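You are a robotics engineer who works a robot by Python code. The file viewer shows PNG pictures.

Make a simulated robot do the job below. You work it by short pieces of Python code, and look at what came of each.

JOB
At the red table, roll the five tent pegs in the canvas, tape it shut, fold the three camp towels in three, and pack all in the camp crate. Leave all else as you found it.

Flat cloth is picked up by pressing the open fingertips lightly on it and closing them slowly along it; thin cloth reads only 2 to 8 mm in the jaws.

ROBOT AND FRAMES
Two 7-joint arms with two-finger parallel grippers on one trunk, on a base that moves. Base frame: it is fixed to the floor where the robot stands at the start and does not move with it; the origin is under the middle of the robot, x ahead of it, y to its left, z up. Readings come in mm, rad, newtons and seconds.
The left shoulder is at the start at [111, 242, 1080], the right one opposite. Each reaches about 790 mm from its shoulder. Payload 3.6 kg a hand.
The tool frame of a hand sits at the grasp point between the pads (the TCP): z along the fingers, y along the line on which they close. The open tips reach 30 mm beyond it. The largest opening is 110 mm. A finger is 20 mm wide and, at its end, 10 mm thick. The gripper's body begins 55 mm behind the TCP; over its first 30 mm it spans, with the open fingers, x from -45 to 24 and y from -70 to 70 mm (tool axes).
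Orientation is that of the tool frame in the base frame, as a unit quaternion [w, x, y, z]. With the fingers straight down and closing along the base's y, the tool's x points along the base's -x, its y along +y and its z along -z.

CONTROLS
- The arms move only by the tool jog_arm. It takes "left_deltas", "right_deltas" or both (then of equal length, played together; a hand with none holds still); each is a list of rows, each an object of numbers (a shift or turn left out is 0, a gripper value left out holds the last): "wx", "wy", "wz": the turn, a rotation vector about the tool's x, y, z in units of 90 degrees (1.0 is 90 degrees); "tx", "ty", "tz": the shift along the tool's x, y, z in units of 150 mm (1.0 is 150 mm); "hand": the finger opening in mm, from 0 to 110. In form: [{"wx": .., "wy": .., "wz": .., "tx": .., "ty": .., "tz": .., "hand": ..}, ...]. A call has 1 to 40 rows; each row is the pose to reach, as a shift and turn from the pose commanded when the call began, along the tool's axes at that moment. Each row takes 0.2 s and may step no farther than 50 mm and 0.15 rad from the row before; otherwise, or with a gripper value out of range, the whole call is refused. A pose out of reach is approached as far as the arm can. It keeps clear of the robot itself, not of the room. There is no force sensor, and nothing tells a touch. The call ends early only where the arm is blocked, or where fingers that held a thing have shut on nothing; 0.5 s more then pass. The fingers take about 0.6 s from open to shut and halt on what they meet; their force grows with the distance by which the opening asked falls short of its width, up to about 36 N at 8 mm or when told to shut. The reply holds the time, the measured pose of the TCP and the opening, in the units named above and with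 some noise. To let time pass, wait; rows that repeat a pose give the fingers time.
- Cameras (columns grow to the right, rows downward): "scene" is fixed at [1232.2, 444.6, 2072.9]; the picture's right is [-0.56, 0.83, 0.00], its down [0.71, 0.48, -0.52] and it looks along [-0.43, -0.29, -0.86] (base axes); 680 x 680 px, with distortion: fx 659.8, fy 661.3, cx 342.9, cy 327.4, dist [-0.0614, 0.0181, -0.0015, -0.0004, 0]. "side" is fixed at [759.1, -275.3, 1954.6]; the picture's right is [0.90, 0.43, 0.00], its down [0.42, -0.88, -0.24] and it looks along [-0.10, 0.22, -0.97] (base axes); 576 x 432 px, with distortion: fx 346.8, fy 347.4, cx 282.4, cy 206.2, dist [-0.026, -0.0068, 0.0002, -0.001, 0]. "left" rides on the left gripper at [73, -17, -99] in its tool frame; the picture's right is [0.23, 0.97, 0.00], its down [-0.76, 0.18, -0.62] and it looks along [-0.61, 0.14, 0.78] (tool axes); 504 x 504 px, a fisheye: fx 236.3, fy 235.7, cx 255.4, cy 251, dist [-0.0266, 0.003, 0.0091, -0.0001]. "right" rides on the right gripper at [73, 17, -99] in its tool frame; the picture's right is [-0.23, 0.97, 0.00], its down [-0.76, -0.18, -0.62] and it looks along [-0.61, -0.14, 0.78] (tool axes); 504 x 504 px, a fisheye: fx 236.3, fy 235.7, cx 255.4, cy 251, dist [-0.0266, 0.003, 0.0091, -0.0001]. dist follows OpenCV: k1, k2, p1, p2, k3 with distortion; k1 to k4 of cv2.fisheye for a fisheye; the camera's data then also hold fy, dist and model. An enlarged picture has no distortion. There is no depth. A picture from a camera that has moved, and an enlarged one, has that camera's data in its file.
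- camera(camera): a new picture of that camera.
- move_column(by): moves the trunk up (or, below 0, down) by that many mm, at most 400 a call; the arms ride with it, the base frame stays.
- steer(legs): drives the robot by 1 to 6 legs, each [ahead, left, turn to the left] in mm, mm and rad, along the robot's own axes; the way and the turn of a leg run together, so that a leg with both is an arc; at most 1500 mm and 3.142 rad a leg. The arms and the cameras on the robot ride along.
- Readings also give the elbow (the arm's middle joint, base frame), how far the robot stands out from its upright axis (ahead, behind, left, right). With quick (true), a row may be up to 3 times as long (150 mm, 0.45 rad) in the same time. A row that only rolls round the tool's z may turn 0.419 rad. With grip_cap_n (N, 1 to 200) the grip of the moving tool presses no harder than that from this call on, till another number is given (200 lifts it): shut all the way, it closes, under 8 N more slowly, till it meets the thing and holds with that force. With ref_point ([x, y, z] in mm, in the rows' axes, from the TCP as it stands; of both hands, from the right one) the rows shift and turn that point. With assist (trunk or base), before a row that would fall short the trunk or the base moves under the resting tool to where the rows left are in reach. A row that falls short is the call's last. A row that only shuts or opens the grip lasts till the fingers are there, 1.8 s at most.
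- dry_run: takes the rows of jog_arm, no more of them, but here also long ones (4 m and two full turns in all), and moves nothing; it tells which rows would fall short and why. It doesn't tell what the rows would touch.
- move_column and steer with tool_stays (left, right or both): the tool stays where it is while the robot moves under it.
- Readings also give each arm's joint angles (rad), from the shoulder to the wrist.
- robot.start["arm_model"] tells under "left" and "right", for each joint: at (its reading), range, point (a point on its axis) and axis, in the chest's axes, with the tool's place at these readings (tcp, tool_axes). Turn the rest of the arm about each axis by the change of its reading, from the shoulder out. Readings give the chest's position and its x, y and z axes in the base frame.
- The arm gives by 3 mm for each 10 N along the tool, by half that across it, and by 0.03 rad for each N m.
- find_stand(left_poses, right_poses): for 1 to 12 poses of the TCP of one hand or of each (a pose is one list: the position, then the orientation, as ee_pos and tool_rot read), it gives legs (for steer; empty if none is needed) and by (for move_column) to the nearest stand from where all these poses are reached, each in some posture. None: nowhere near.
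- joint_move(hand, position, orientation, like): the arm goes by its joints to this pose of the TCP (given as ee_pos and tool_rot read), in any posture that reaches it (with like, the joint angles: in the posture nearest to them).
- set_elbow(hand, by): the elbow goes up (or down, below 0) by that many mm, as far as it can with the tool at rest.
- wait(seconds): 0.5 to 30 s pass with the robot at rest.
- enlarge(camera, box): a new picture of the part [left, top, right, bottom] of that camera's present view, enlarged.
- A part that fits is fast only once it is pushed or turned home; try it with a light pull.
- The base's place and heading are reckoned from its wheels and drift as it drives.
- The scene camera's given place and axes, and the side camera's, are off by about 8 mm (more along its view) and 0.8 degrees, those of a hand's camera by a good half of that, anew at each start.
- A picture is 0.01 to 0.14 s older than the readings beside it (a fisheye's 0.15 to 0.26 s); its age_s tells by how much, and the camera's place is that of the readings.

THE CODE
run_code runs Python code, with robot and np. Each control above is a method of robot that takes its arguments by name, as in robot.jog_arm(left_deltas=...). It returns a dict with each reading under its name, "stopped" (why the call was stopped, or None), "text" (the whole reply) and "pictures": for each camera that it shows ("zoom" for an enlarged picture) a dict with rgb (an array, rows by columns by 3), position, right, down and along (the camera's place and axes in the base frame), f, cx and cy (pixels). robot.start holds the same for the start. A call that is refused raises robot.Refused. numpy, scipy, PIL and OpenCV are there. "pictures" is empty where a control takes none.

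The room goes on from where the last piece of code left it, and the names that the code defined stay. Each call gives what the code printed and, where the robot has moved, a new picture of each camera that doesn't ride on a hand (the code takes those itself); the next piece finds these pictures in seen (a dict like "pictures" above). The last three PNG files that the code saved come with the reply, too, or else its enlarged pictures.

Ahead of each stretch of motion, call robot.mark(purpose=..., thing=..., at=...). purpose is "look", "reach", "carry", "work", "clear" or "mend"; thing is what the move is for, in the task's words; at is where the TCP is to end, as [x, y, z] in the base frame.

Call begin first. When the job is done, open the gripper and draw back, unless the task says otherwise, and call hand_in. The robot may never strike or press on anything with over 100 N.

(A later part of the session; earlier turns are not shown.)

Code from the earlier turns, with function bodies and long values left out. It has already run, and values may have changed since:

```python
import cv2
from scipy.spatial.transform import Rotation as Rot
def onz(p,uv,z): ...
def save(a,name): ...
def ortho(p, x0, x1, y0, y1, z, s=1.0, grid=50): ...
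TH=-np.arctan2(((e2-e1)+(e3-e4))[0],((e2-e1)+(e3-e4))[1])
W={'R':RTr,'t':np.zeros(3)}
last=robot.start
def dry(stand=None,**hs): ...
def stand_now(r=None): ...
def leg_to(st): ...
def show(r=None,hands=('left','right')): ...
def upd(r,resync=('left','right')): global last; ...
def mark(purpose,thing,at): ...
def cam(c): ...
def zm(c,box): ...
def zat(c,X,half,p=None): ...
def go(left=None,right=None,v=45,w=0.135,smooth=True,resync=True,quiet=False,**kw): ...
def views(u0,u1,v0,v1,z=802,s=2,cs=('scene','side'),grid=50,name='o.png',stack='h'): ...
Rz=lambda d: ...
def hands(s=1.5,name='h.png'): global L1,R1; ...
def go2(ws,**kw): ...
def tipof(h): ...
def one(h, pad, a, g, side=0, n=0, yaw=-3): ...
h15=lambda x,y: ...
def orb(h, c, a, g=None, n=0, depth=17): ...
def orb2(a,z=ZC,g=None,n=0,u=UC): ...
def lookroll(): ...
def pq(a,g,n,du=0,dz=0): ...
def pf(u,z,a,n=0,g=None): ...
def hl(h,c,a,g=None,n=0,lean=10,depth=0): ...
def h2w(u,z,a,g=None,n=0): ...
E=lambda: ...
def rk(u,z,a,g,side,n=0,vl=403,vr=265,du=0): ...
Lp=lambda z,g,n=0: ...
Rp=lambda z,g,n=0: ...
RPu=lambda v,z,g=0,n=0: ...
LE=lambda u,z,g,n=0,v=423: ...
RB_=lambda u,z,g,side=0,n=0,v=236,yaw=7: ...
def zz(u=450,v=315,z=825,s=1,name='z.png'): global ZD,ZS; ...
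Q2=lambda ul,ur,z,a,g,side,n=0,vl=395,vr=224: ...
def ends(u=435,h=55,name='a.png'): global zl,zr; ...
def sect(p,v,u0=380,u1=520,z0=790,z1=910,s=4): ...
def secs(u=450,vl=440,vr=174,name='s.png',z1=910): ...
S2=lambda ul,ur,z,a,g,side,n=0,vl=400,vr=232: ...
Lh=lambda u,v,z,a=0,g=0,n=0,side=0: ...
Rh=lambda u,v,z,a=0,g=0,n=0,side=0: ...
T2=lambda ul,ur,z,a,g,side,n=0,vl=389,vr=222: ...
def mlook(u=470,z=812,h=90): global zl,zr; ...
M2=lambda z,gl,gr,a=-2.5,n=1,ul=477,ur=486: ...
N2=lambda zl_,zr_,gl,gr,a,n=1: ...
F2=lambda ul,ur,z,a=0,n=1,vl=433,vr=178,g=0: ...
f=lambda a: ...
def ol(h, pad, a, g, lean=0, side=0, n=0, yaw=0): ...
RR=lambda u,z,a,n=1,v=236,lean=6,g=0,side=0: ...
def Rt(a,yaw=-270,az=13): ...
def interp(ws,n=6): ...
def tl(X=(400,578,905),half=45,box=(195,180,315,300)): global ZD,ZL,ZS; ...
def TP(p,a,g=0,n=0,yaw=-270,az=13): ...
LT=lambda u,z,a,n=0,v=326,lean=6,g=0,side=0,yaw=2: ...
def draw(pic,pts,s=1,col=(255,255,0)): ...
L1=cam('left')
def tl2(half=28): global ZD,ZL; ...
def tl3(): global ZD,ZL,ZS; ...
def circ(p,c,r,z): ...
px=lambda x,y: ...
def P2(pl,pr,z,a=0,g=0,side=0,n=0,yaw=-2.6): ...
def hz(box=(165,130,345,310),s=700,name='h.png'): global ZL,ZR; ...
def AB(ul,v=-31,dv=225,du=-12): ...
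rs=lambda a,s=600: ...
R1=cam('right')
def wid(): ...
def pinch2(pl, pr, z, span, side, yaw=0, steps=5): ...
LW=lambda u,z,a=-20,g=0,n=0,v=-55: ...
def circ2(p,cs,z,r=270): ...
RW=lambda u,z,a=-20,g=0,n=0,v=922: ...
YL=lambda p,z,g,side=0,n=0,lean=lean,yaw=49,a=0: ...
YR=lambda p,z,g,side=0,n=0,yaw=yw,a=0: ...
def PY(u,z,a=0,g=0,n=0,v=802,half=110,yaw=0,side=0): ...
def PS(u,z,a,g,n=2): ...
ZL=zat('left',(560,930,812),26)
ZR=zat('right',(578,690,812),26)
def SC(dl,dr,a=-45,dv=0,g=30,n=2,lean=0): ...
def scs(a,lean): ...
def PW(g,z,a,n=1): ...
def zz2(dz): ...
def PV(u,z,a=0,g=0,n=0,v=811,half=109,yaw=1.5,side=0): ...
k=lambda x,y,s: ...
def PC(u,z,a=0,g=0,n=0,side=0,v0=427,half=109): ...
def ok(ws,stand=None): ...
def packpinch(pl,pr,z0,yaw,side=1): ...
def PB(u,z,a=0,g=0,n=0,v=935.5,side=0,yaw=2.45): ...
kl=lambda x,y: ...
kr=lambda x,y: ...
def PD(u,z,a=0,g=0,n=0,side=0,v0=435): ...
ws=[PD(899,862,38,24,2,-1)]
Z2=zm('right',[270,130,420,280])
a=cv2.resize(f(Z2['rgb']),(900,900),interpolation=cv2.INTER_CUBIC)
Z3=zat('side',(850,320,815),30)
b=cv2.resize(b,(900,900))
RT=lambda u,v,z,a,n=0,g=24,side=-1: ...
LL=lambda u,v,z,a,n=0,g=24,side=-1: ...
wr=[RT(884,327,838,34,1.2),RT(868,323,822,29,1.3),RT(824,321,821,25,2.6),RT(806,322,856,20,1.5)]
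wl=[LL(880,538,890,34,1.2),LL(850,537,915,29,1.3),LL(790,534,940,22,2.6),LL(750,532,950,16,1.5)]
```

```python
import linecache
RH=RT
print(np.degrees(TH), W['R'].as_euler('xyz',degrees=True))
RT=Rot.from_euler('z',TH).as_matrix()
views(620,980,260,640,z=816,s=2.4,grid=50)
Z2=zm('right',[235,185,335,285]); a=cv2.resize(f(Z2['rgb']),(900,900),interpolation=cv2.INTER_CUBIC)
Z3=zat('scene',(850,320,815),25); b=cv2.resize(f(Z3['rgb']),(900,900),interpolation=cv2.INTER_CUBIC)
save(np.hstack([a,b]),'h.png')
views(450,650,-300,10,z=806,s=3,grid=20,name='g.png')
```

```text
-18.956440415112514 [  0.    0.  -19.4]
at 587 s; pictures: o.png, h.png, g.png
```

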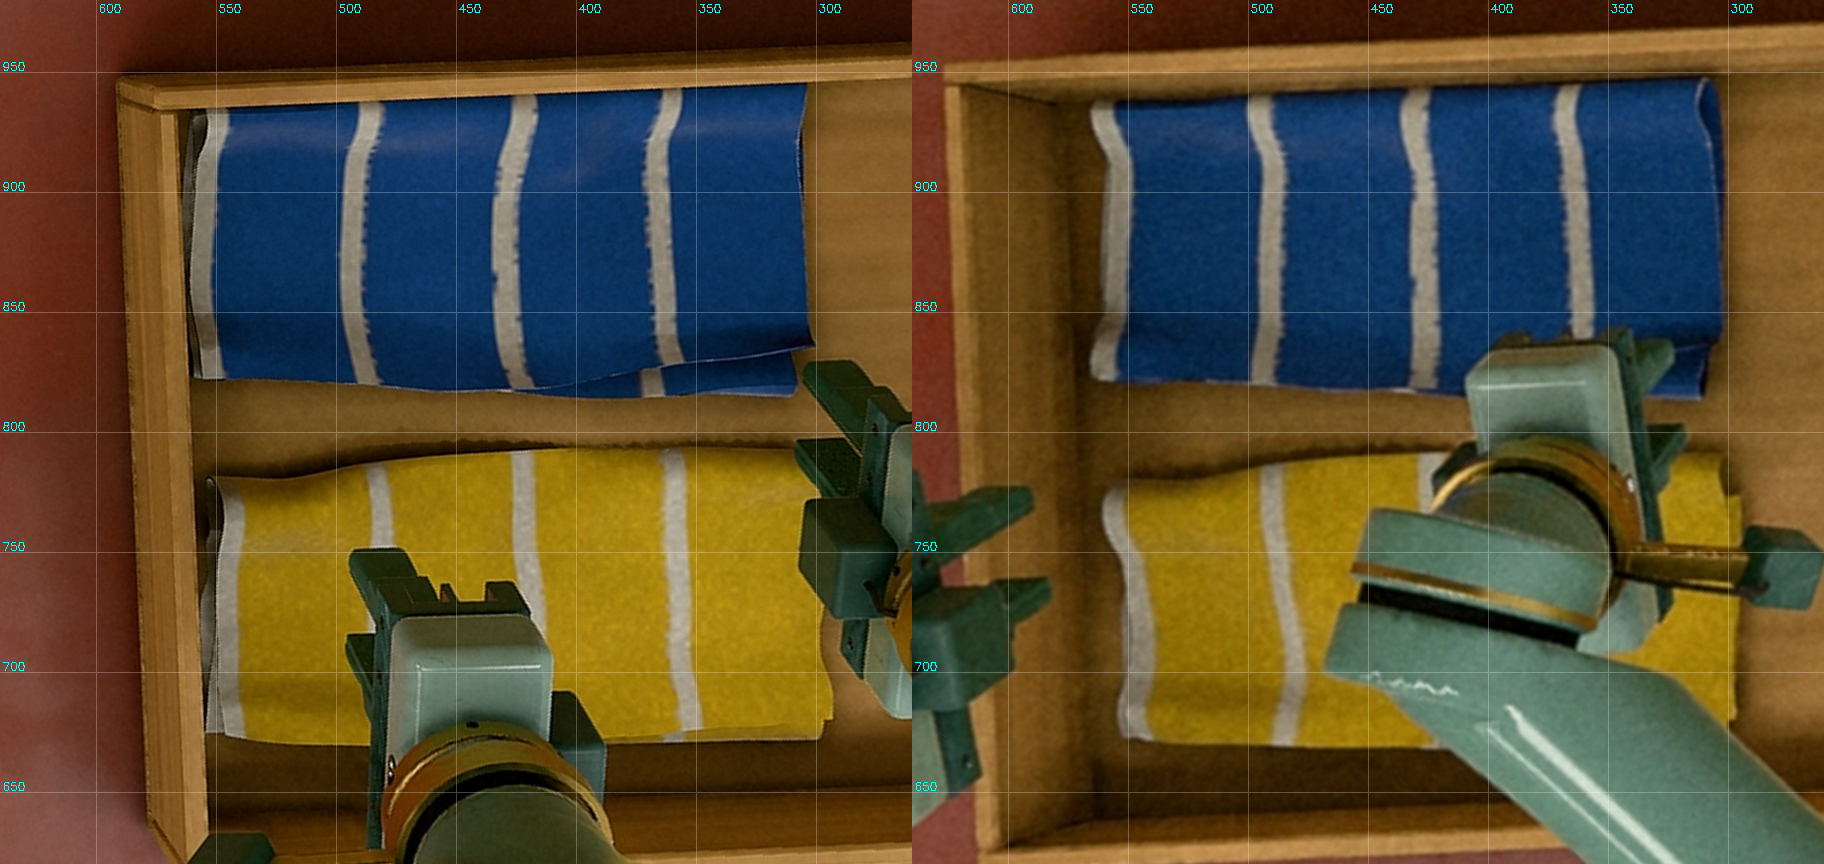

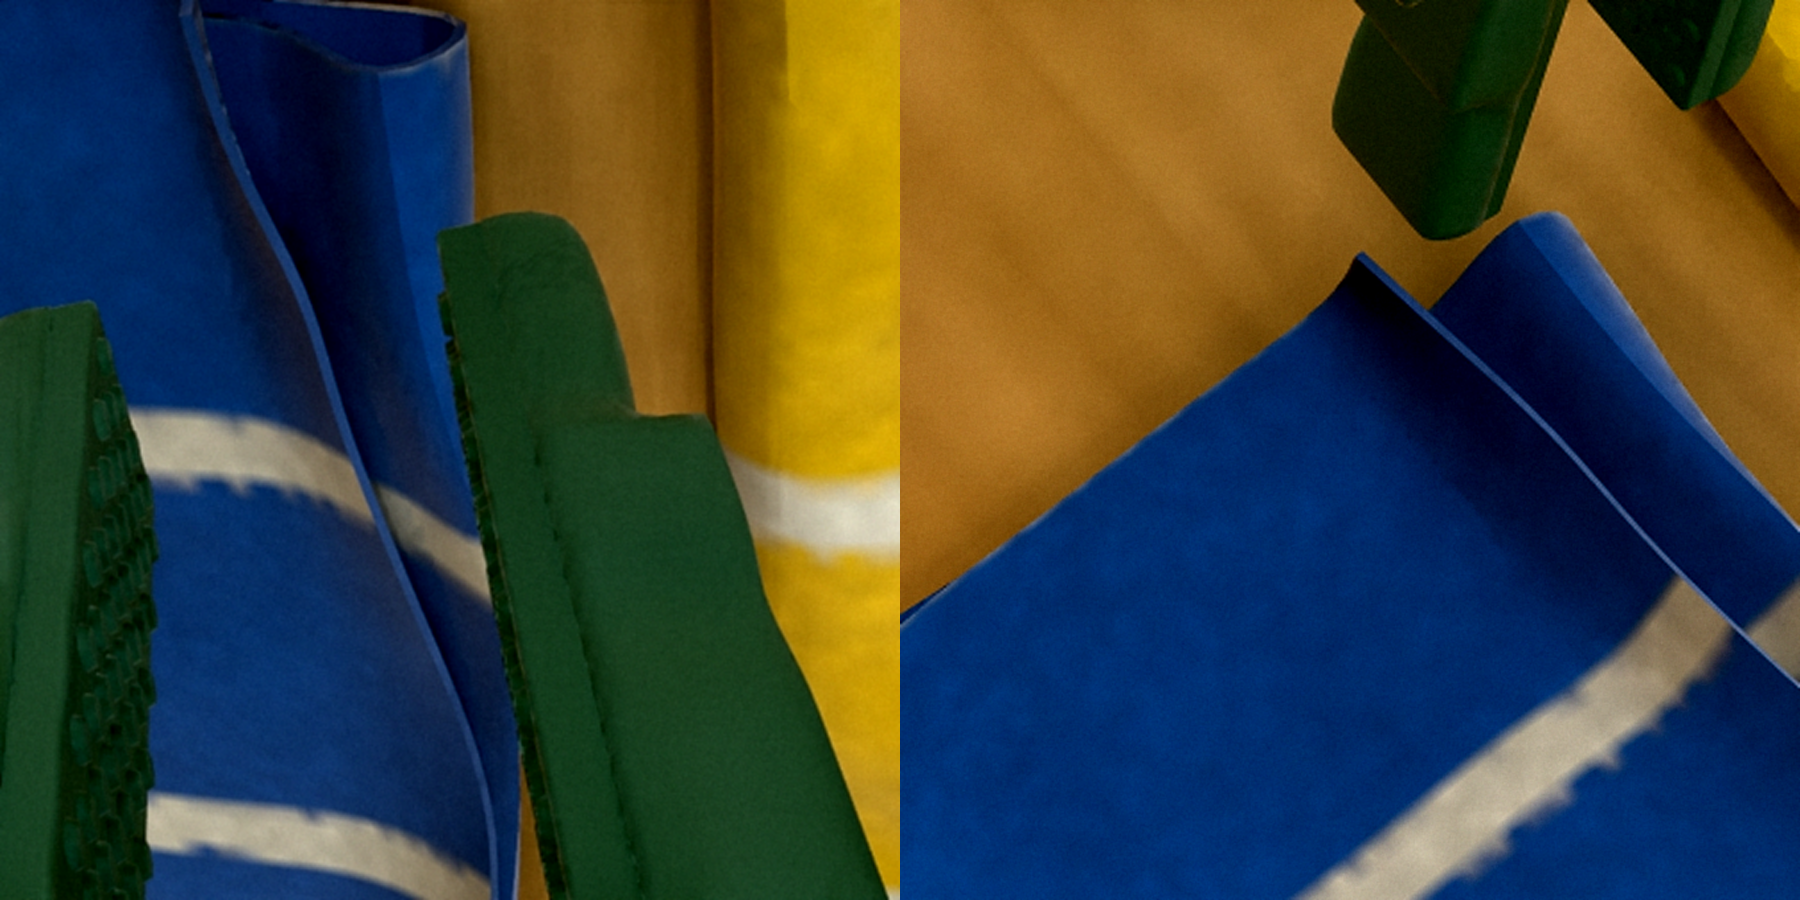

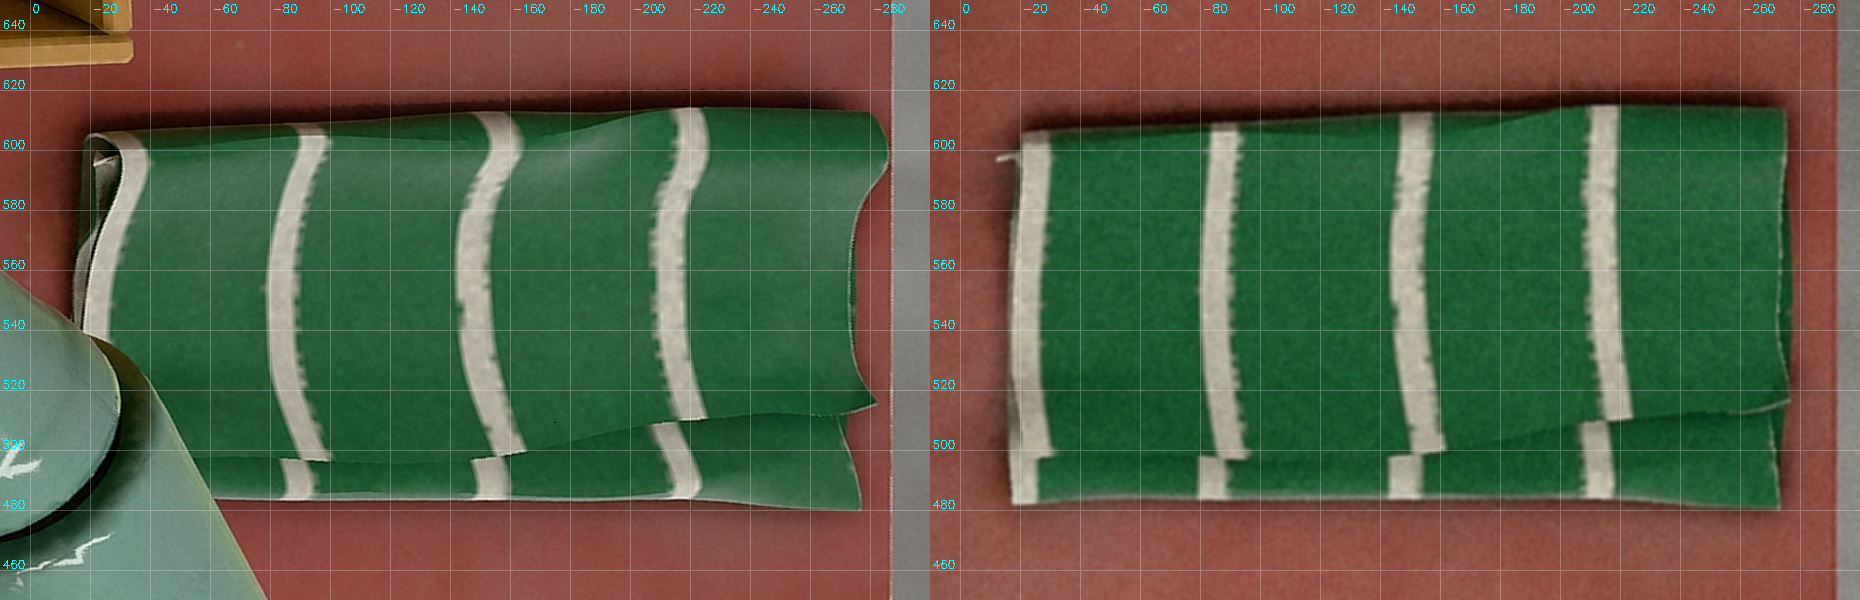

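```python
sc=cam('scene'); sd=cam('side')
print([onz(sc,np.array(p),0).round(0) for p in [(345,195),(420,176),(242,125),(512,122)]])
print([onz(sd,np.array(p),0).round(0) for p in [(105,255),(58,200),(100,55),(145,22)]])
save(np.hstack([ortho(sc,-500,700,-1000,300,0,0.6,100),ortho(sd,-500,700,-1000,300,0,0.6,100)]),'o.png')
for st in [(55,-105,2.0),(70,-80,0)]:
    print(st,[ok([P2((610,-46),(617,-244),z,a,g,1,0,2.0)],st) for z,a,g in [(850,-4,56),(798,-4.5,56),(801,-6,0),(980,5,0)]])
```

```text
[array([-143., -658.,    0.]), array([-463., -550.,    0.]), array([  -30., -1272.,     0.]), array([-1019.,  -550.,     0.])]
[array([ -35., -570.,    0.]), array([-488., -568.,   -0.]), array([-1103.,   216.,     0.]), array([-1093.,   591.,     0.])]
(55, -105, 2.0) [True, True, True, True]
(70, -80, 0) [True, True, True, True]
at 587 s; pictures: scene, side, o.png
```

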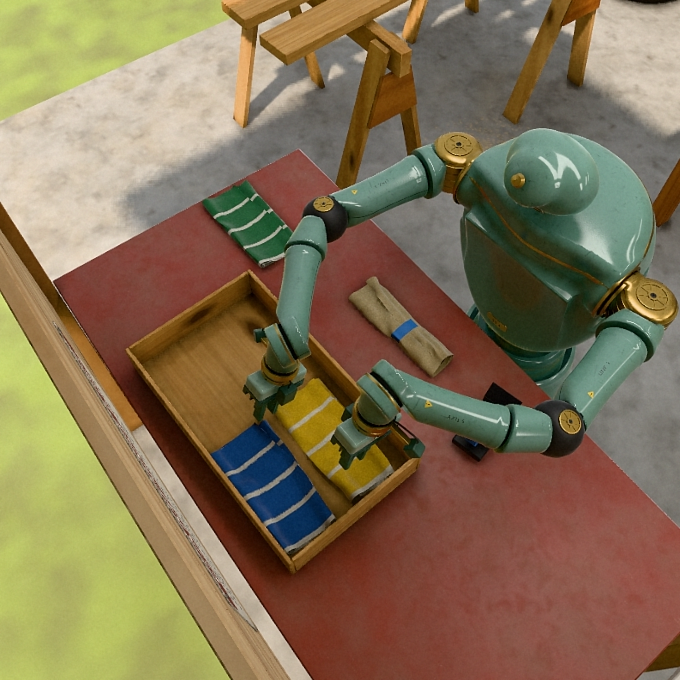

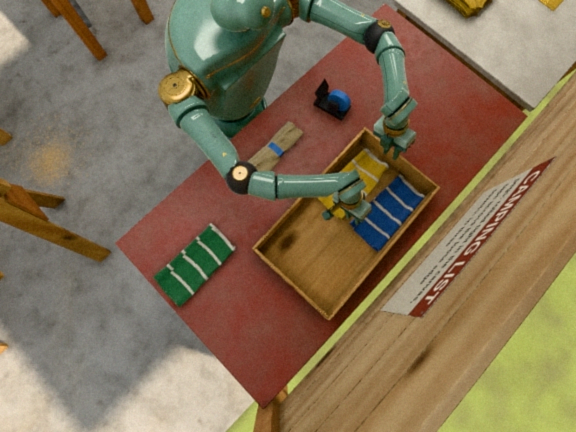

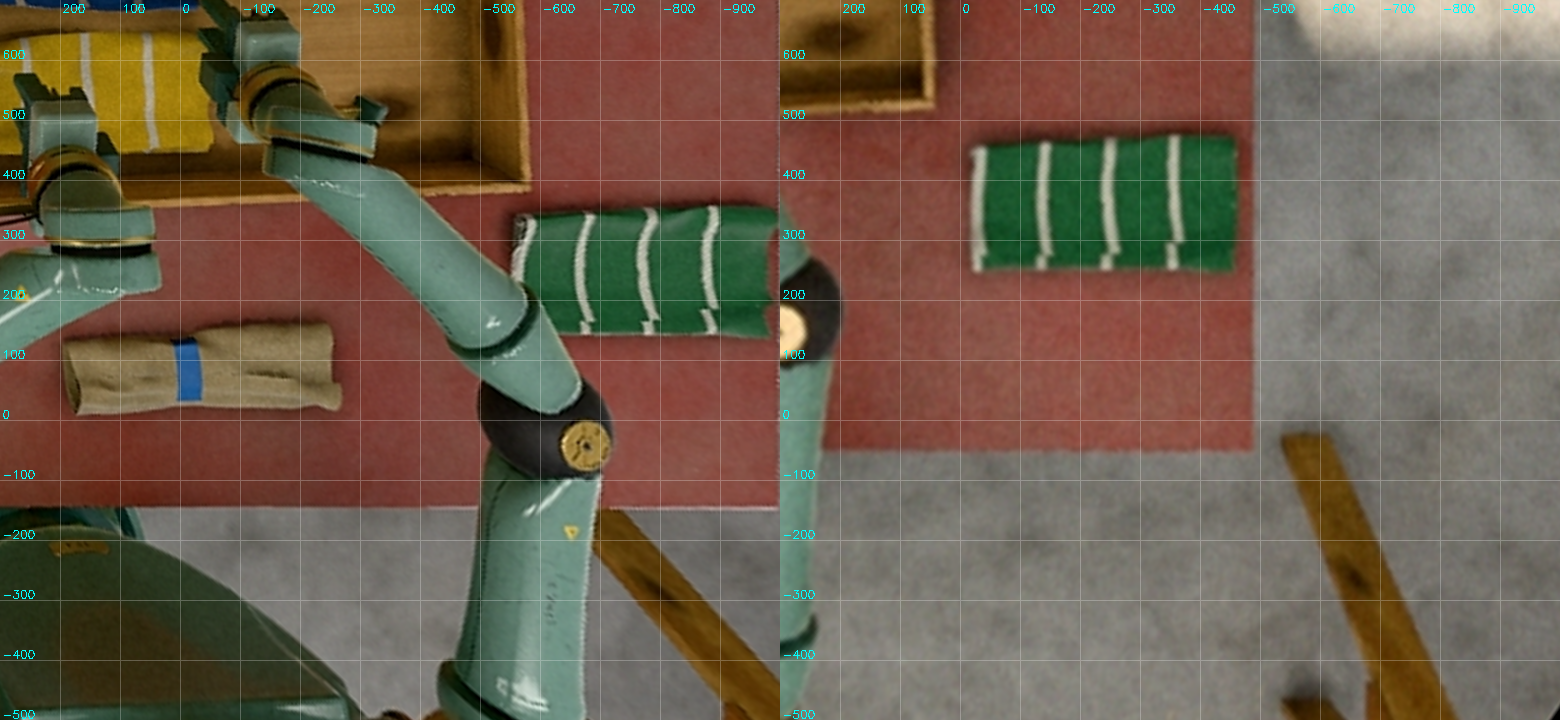

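```python
mark('reach','green camp towel',(585,-145,870))
wl=[LL(725,531,948,10,1.5,g=40),LL(660,528,940,2,1.5,g=56)]
wr=[RH(765,324,915,12,1.5,g=40),RH(668,329,940,2,1.5,g=56)]
assert dry(left=wl,right=wr)['text'].startswith('every')
go(left=wl,right=wr,resync=False)
upd(robot.steer(legs=[leg_to((60,-95,1.5))]))
print(stand_now(), last.get('stopped')); show()
hands()
```

```text
left t=588.2 [686.1 530.5 971.5] err [-0.8  1.3  0.5] z [0.04, -0.0, -1.0] x [-0.04, 1.0, -0.0] w 56.4 q [1.94, 0.31, -1.39, 1.29, 2.35, -2.22, 0.2]
right t=588.2 [694.4 331.  975.4] err [-0.5  0.8  0.9] z [0.04, -0.0, -1.0] x [0.04, -1.0, 0.01] w 55.4 q [2.05, 0.36, -1.55, 1.31, 2.4, -2.08, 0.09]
[ 61.2 -90.2   1.5] None
left t=591.4 [667.5  18.3 971.5] err [0. 0. 0.] z [0.04, -0.0, -1.0] x [-0.03, 1.0, -0.0] w 56.4 q [1.94, 0.31, -1.39, 1.29, 2.35, -2.22, 0.2]
right t=591.4 [ 672.1 -180.9  976. ] err [0. 0. 0.] z [0.04, -0.01, -1.0] x [0.02, -1.0, 0.01] w 55.4 q [2.05, 0.36, -1.55, 1.31, 2.4, -2.08, 0.09]
at 591 s; pictures: scene, side, h.png
```

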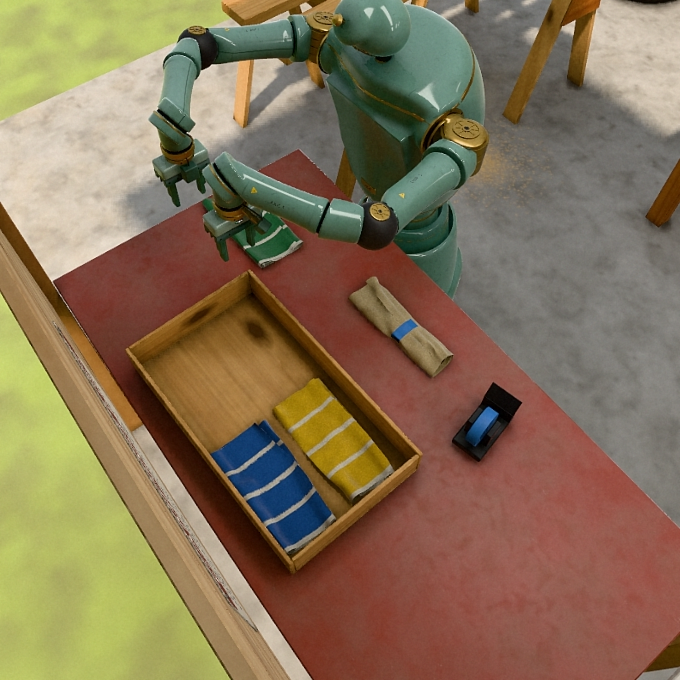

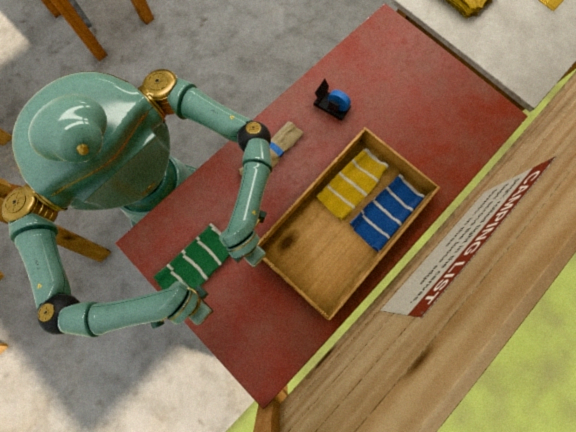

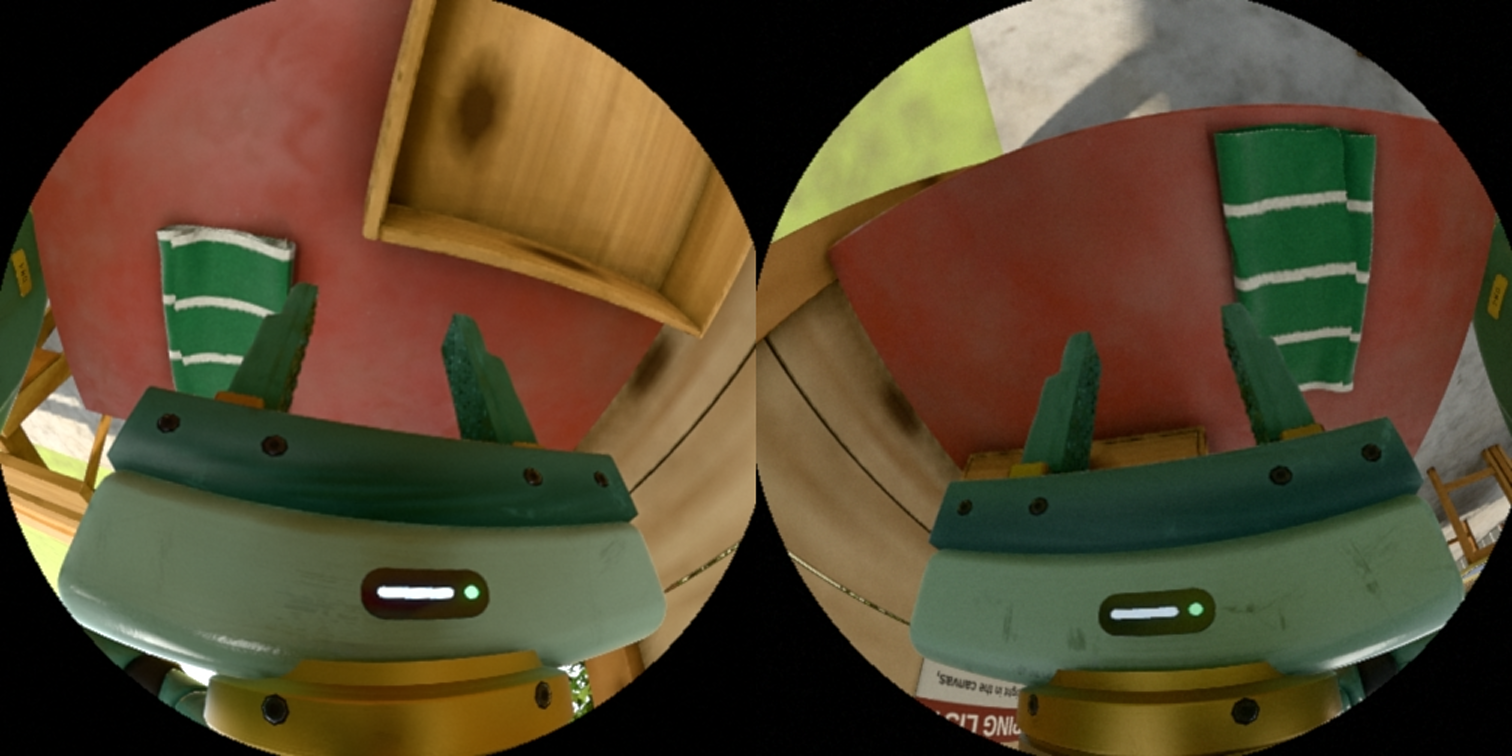

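```python
print('L',[onz(L1,px(*p),810).round(0) for p in [(296,244),(292,280)]])
print('R',[onz(R1,px(p[0]-756,p[1]),810).round(0) for p in [(1214,133),(1219,180),(1225,212)]])
pl,pr=(610,-42),(617,-241)
ws=[P2((640,-25),(646,-224),900,-2,56,1,1.5,2),P2(pl,pr,836,-4.8,56,1,2.2,2)]
assert ok(ws)
go2(ws,resync=False)
hz((130,100,380,350))
```

```text
L [array([610.,  -3., 810.]), array([611., -34., 810.])]
R [array([ 616., -262.,  810.]), array([ 618., -226.,  810.]), array([ 617., -200.,  810.])]
left t=592.9 [584.8 -43.3 868.3] err [ 0.2 -0.4  0.1] z [-0.09, -0.0, -1.0] x [-0.04, 1.0, 0.0] w 56.4 q [1.77, 0.27, -1.49, 1.54, 2.26, -2.04, 0.39]
right t=592.9 [ 591.5 -242.   871.2] err [-0.1 -0.1 -0.5] z [-0.08, 0.0, -1.0] x [0.03, -1.0, -0.0] w 55.4 q [1.86, 0.66, -1.6, 1.75, 2.28, -1.94, 0.14]
at 593 s; pictures: scene, side, h.png
```

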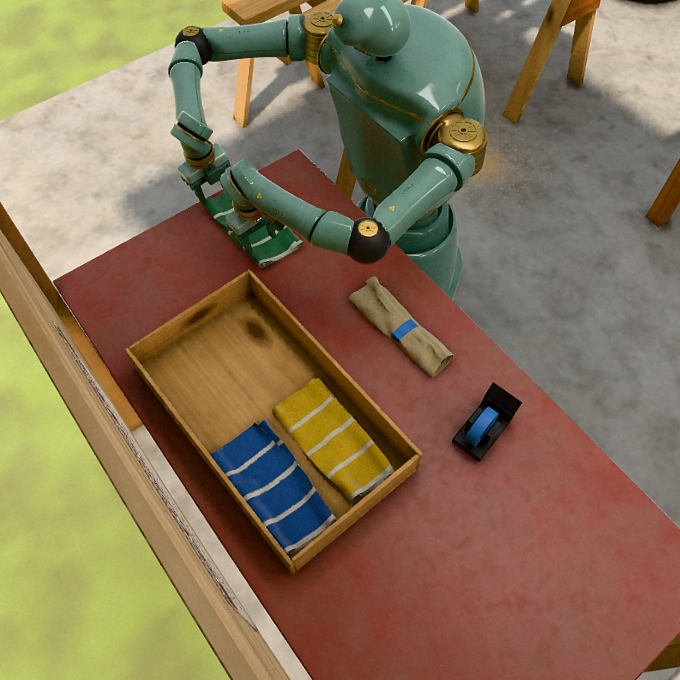

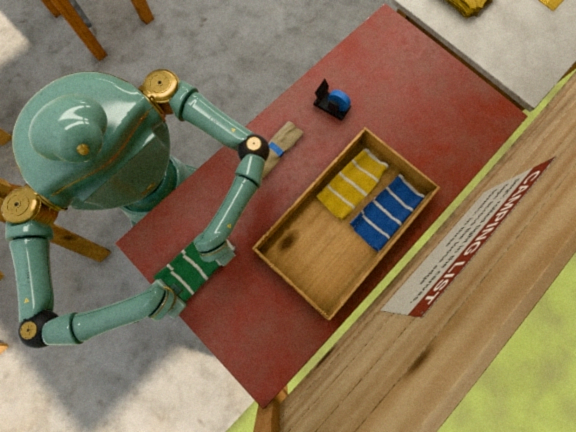

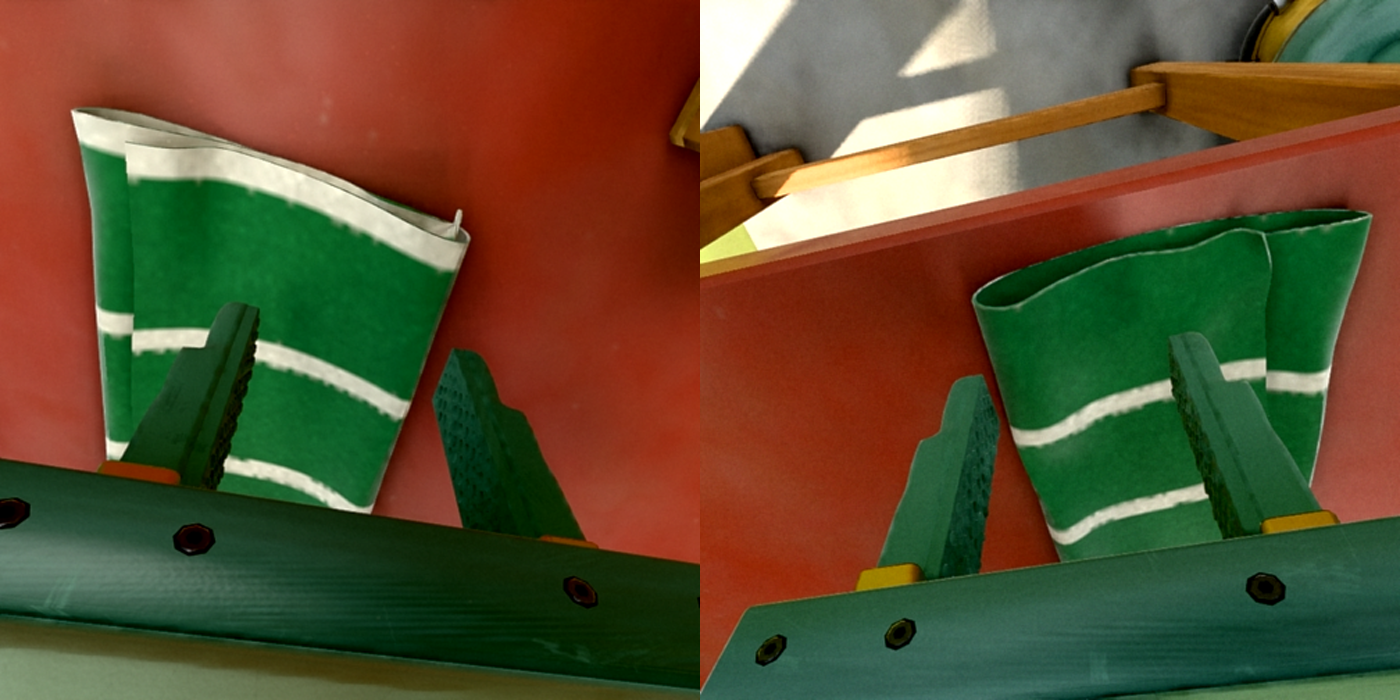

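```python
kl=lambda x,y:k(x,y,700); kr=lambda x,y:k(x-700,y,700)
print('L',[onz(ZL,kl(*p),808).round(1) for p in [(470,236),(440,320),(408,410)]], 'near',onz(ZL,kl(73,110),808).round(1),'flap',onz(ZL,kl(126,143),816).round(1))
print('R',[onz(ZR,kr(*p),808).round(1) for p in [(973,297),(992,365),(1013,435)]],'near',onz(ZR,kr(1371,213),808).round(1),'flap',onz(ZR,kr(1263,233),820).round(1))
a=zm('left',[160,130,300,215]); b=zm('right',[220,150,360,235])
A=[cv2.resize(f(x['rgb']),None,fx=1400/x['rgb'].shape[1],fy=1400/x['rgb'].shape[1],interpolation=cv2.INTER_CUBIC) for x in (a,b)]
print([x.shape for x in A])
save(A[0],'a.png'); save(A[1],'b.png')
```

```text
L [array([608.4,  -8.5, 808. ]), array([609.7, -37.2, 808. ]), array([611.4, -76.4, 808. ])] near [486.8  -7.7 808. ] flap [505.4 -10.1 816. ]
R [array([ 616.9, -263.6,  808. ]), array([ 617.6, -236.9,  808. ]), array([ 617.9, -203.3,  808. ])] near [ 483.5 -262.   808. ] flap [ 524.  -267.7  820. ]
[(1400, 1400, 3), (1400, 1400, 3)]
at 593 s; pictures: a.png, b.png
```

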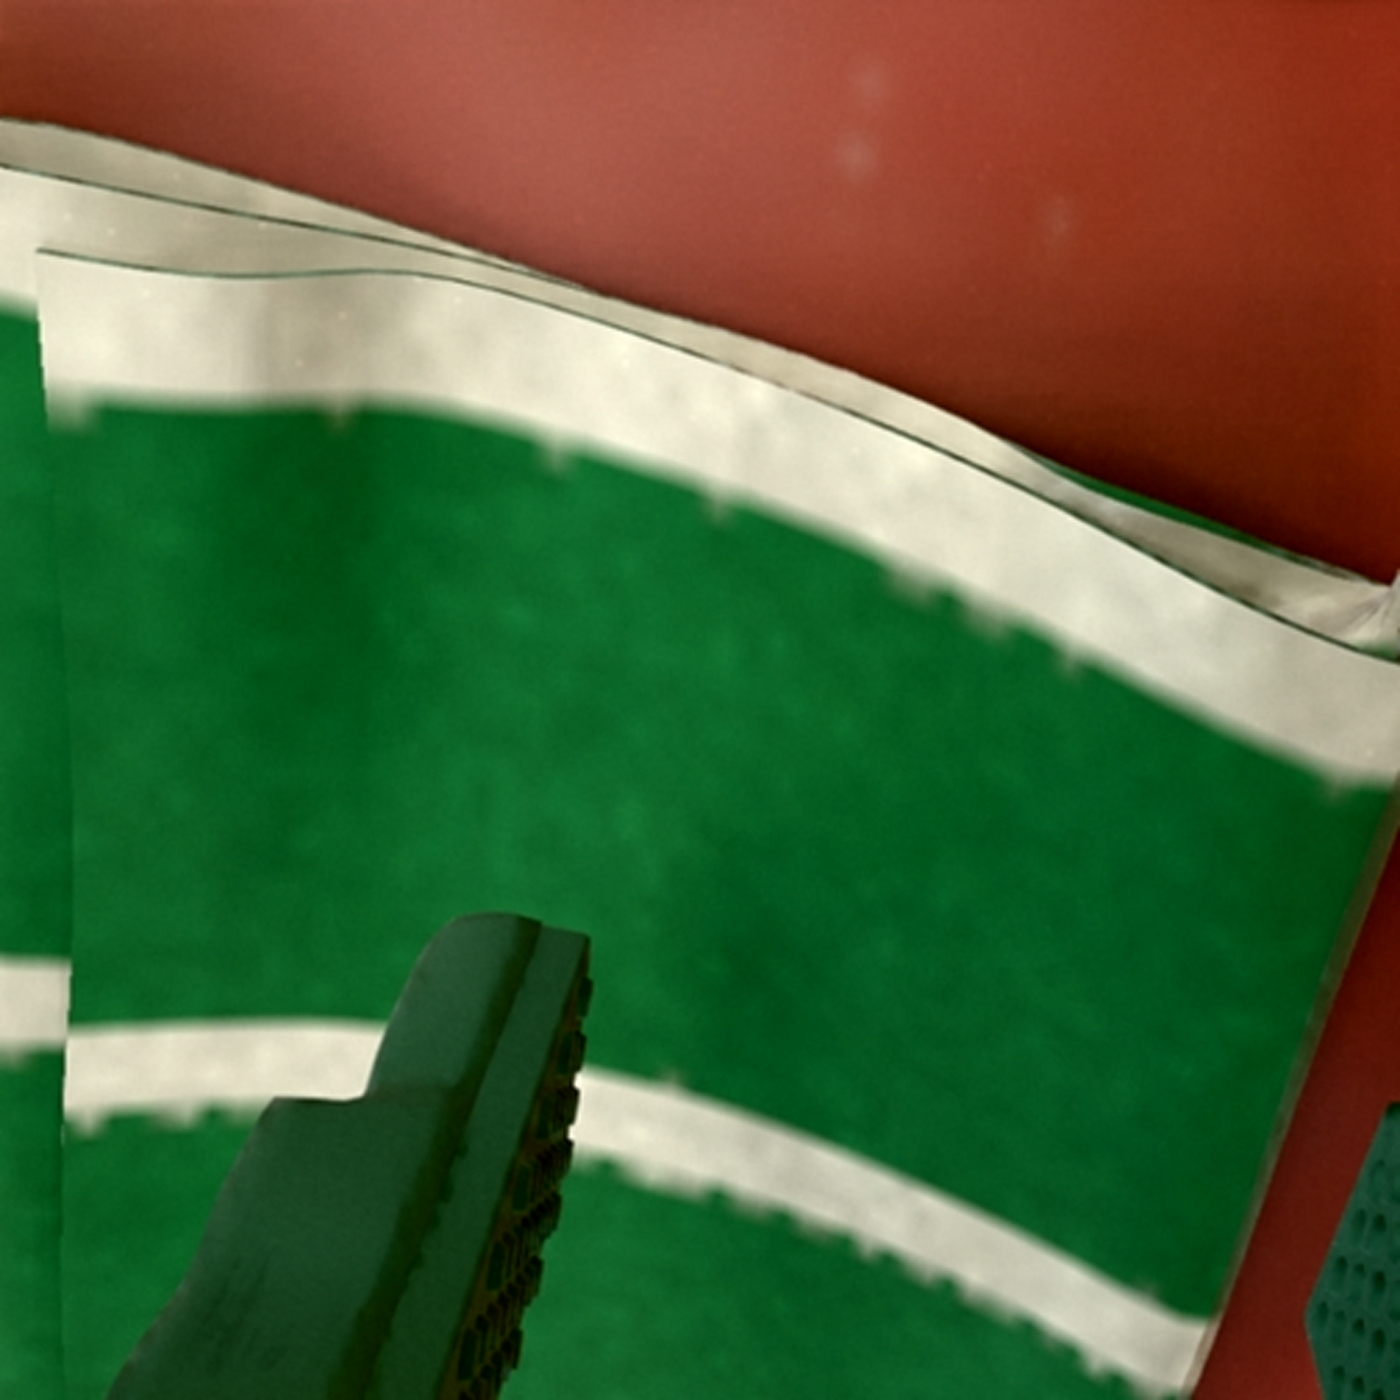

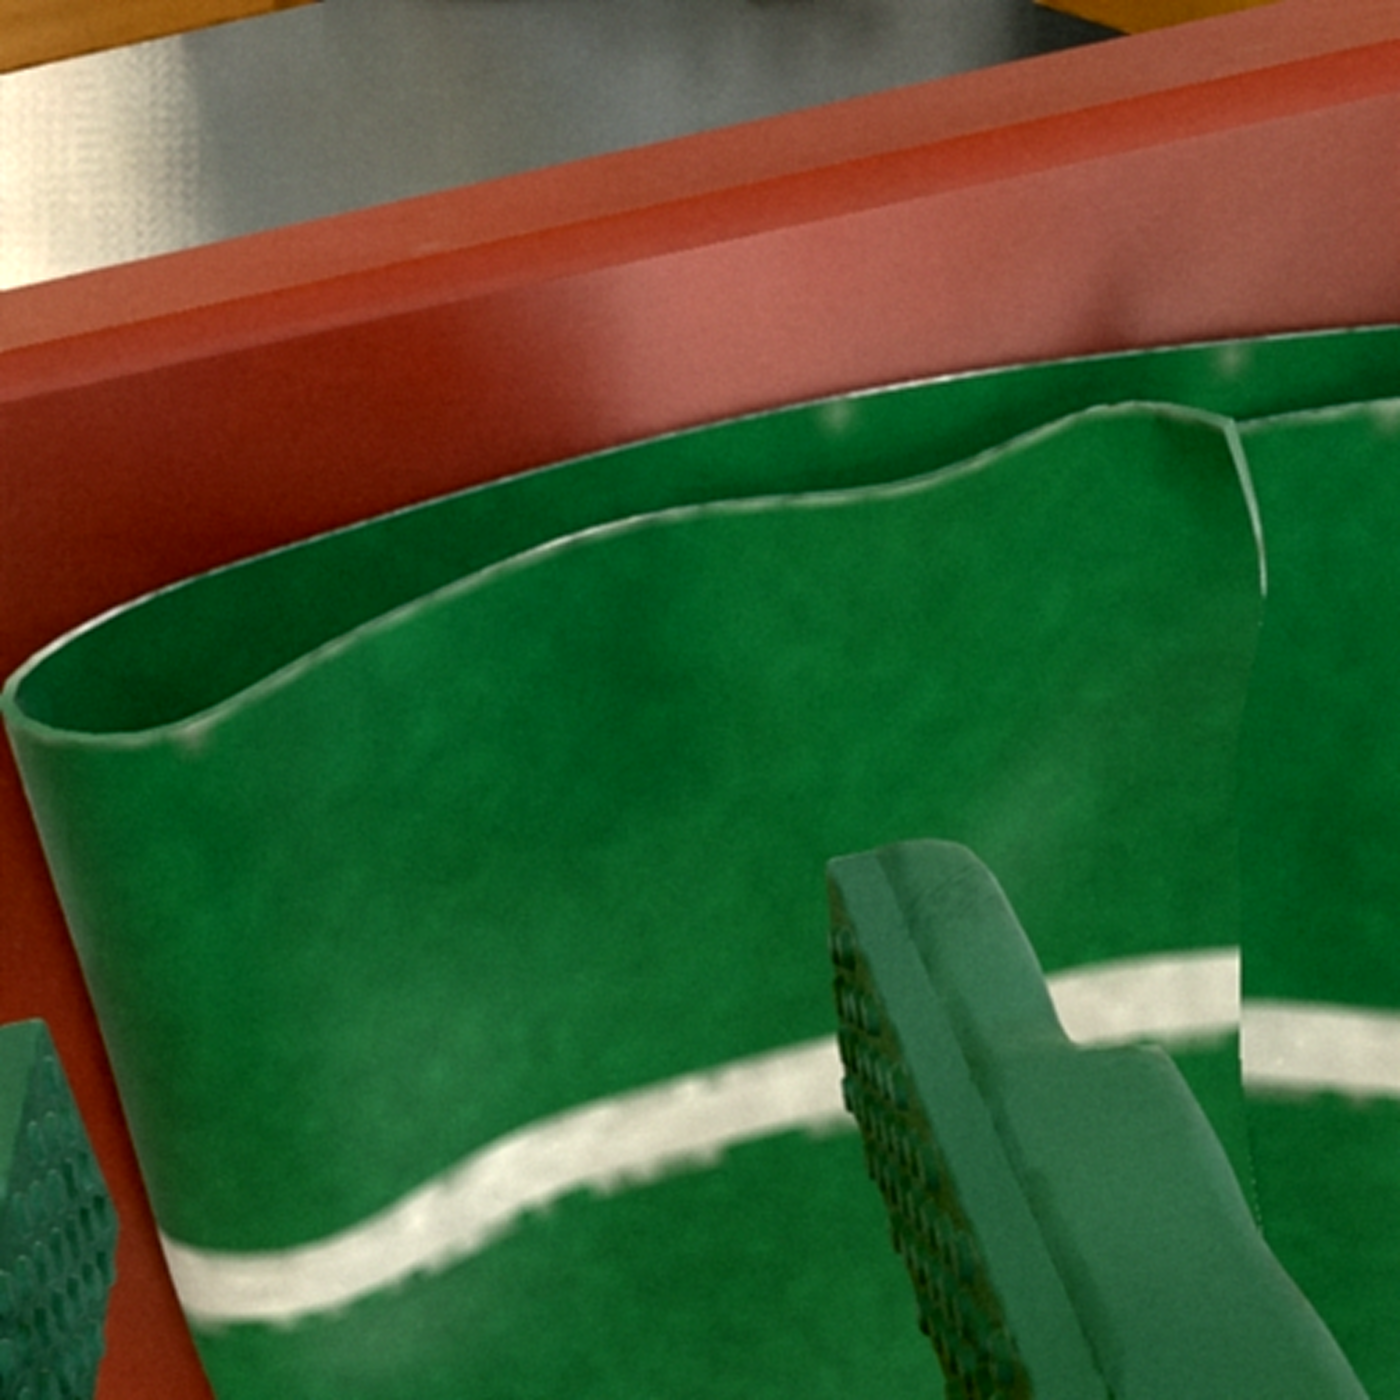

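```python
pl,pr=(613.5,-37),(621,-236)
go2([P2(pl,pr,812,-4.5,56,1,1,2),P2(pl,pr,(797.8,799.0),-4.5,56,1,2,2)],resync=False,quiet=True)
print('E',E())
hz((130,100,380,350),name='h0.png')
```

```text
E [1.2, 1.4]
at 594 s; pictures: scene, side, h0.png
```

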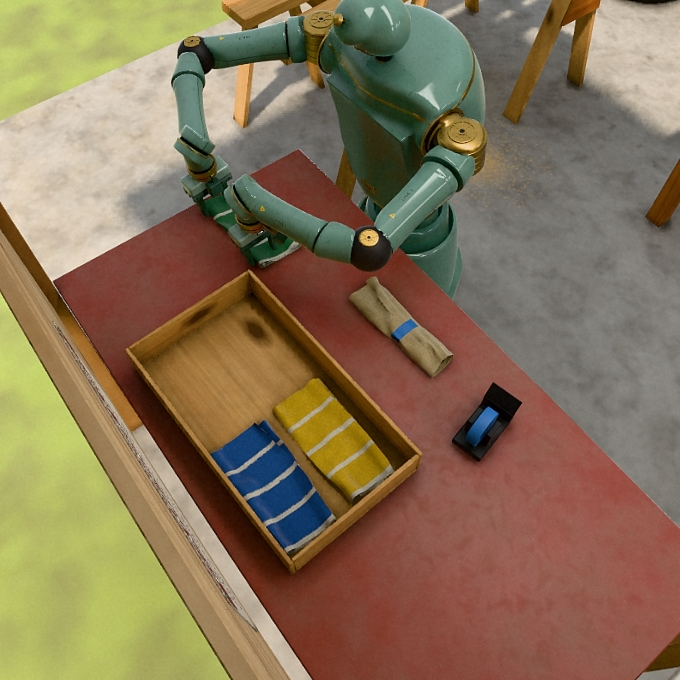

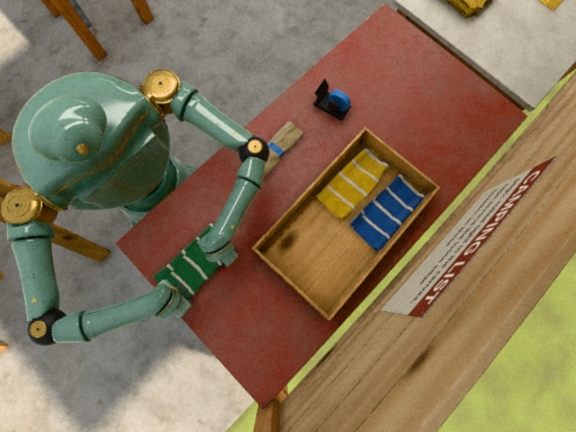

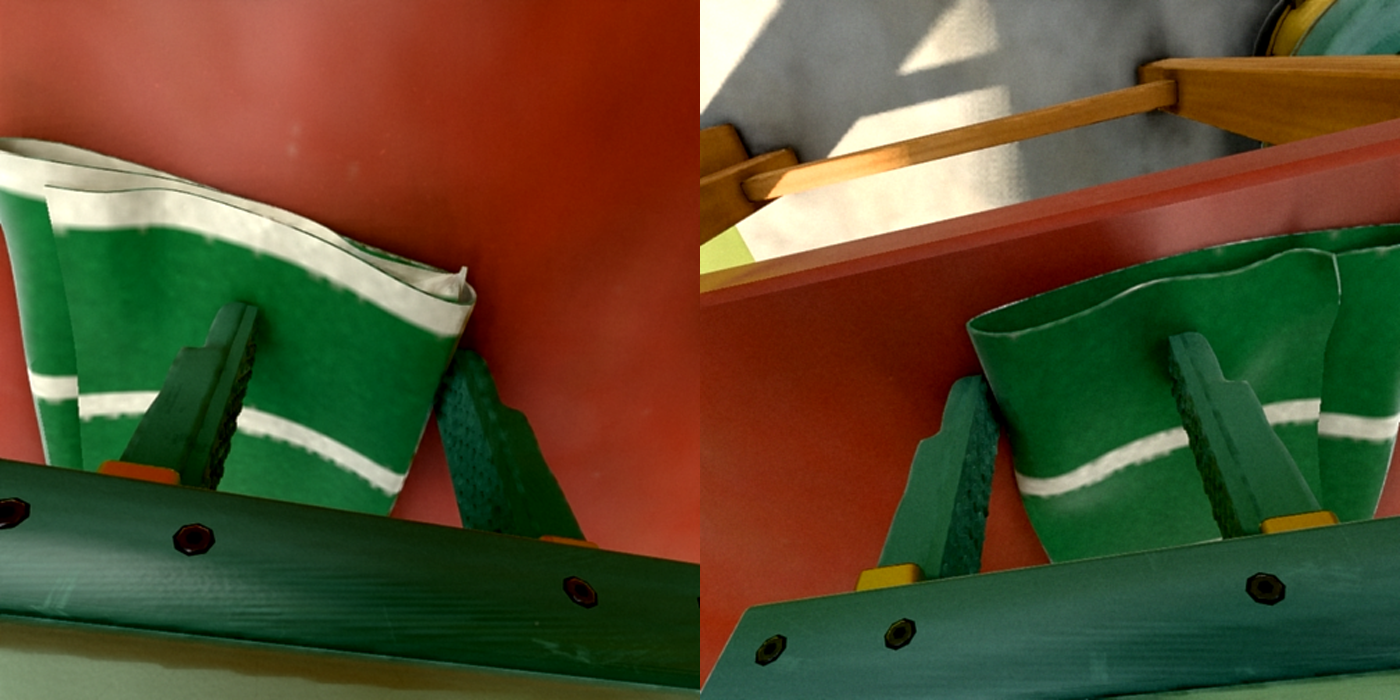

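```python
def GP(g,a,dz,n=1,d=14):
    s=(56-g)*(1+d/56); e=Rz(2).apply([1,0,0])[:2]
    return P2(np.array(pl)-s*e,np.array(pr)-s*e,(797.9+dz,799.3+dz),a,g,1,n,2)
go2([GP(56,-2.8,0),GP(47,-3.3,0),GP(38,-4.1,0),GP(29,-5.3,.1)],resync=False,smooth=False,quiet=True)
print(wid(),E())
hz((150,130,350,330),s=800)
```

```text
[27.4, 27.7] [1.0, 1.0]
at 595 s; pictures: scene, side, h.png
```

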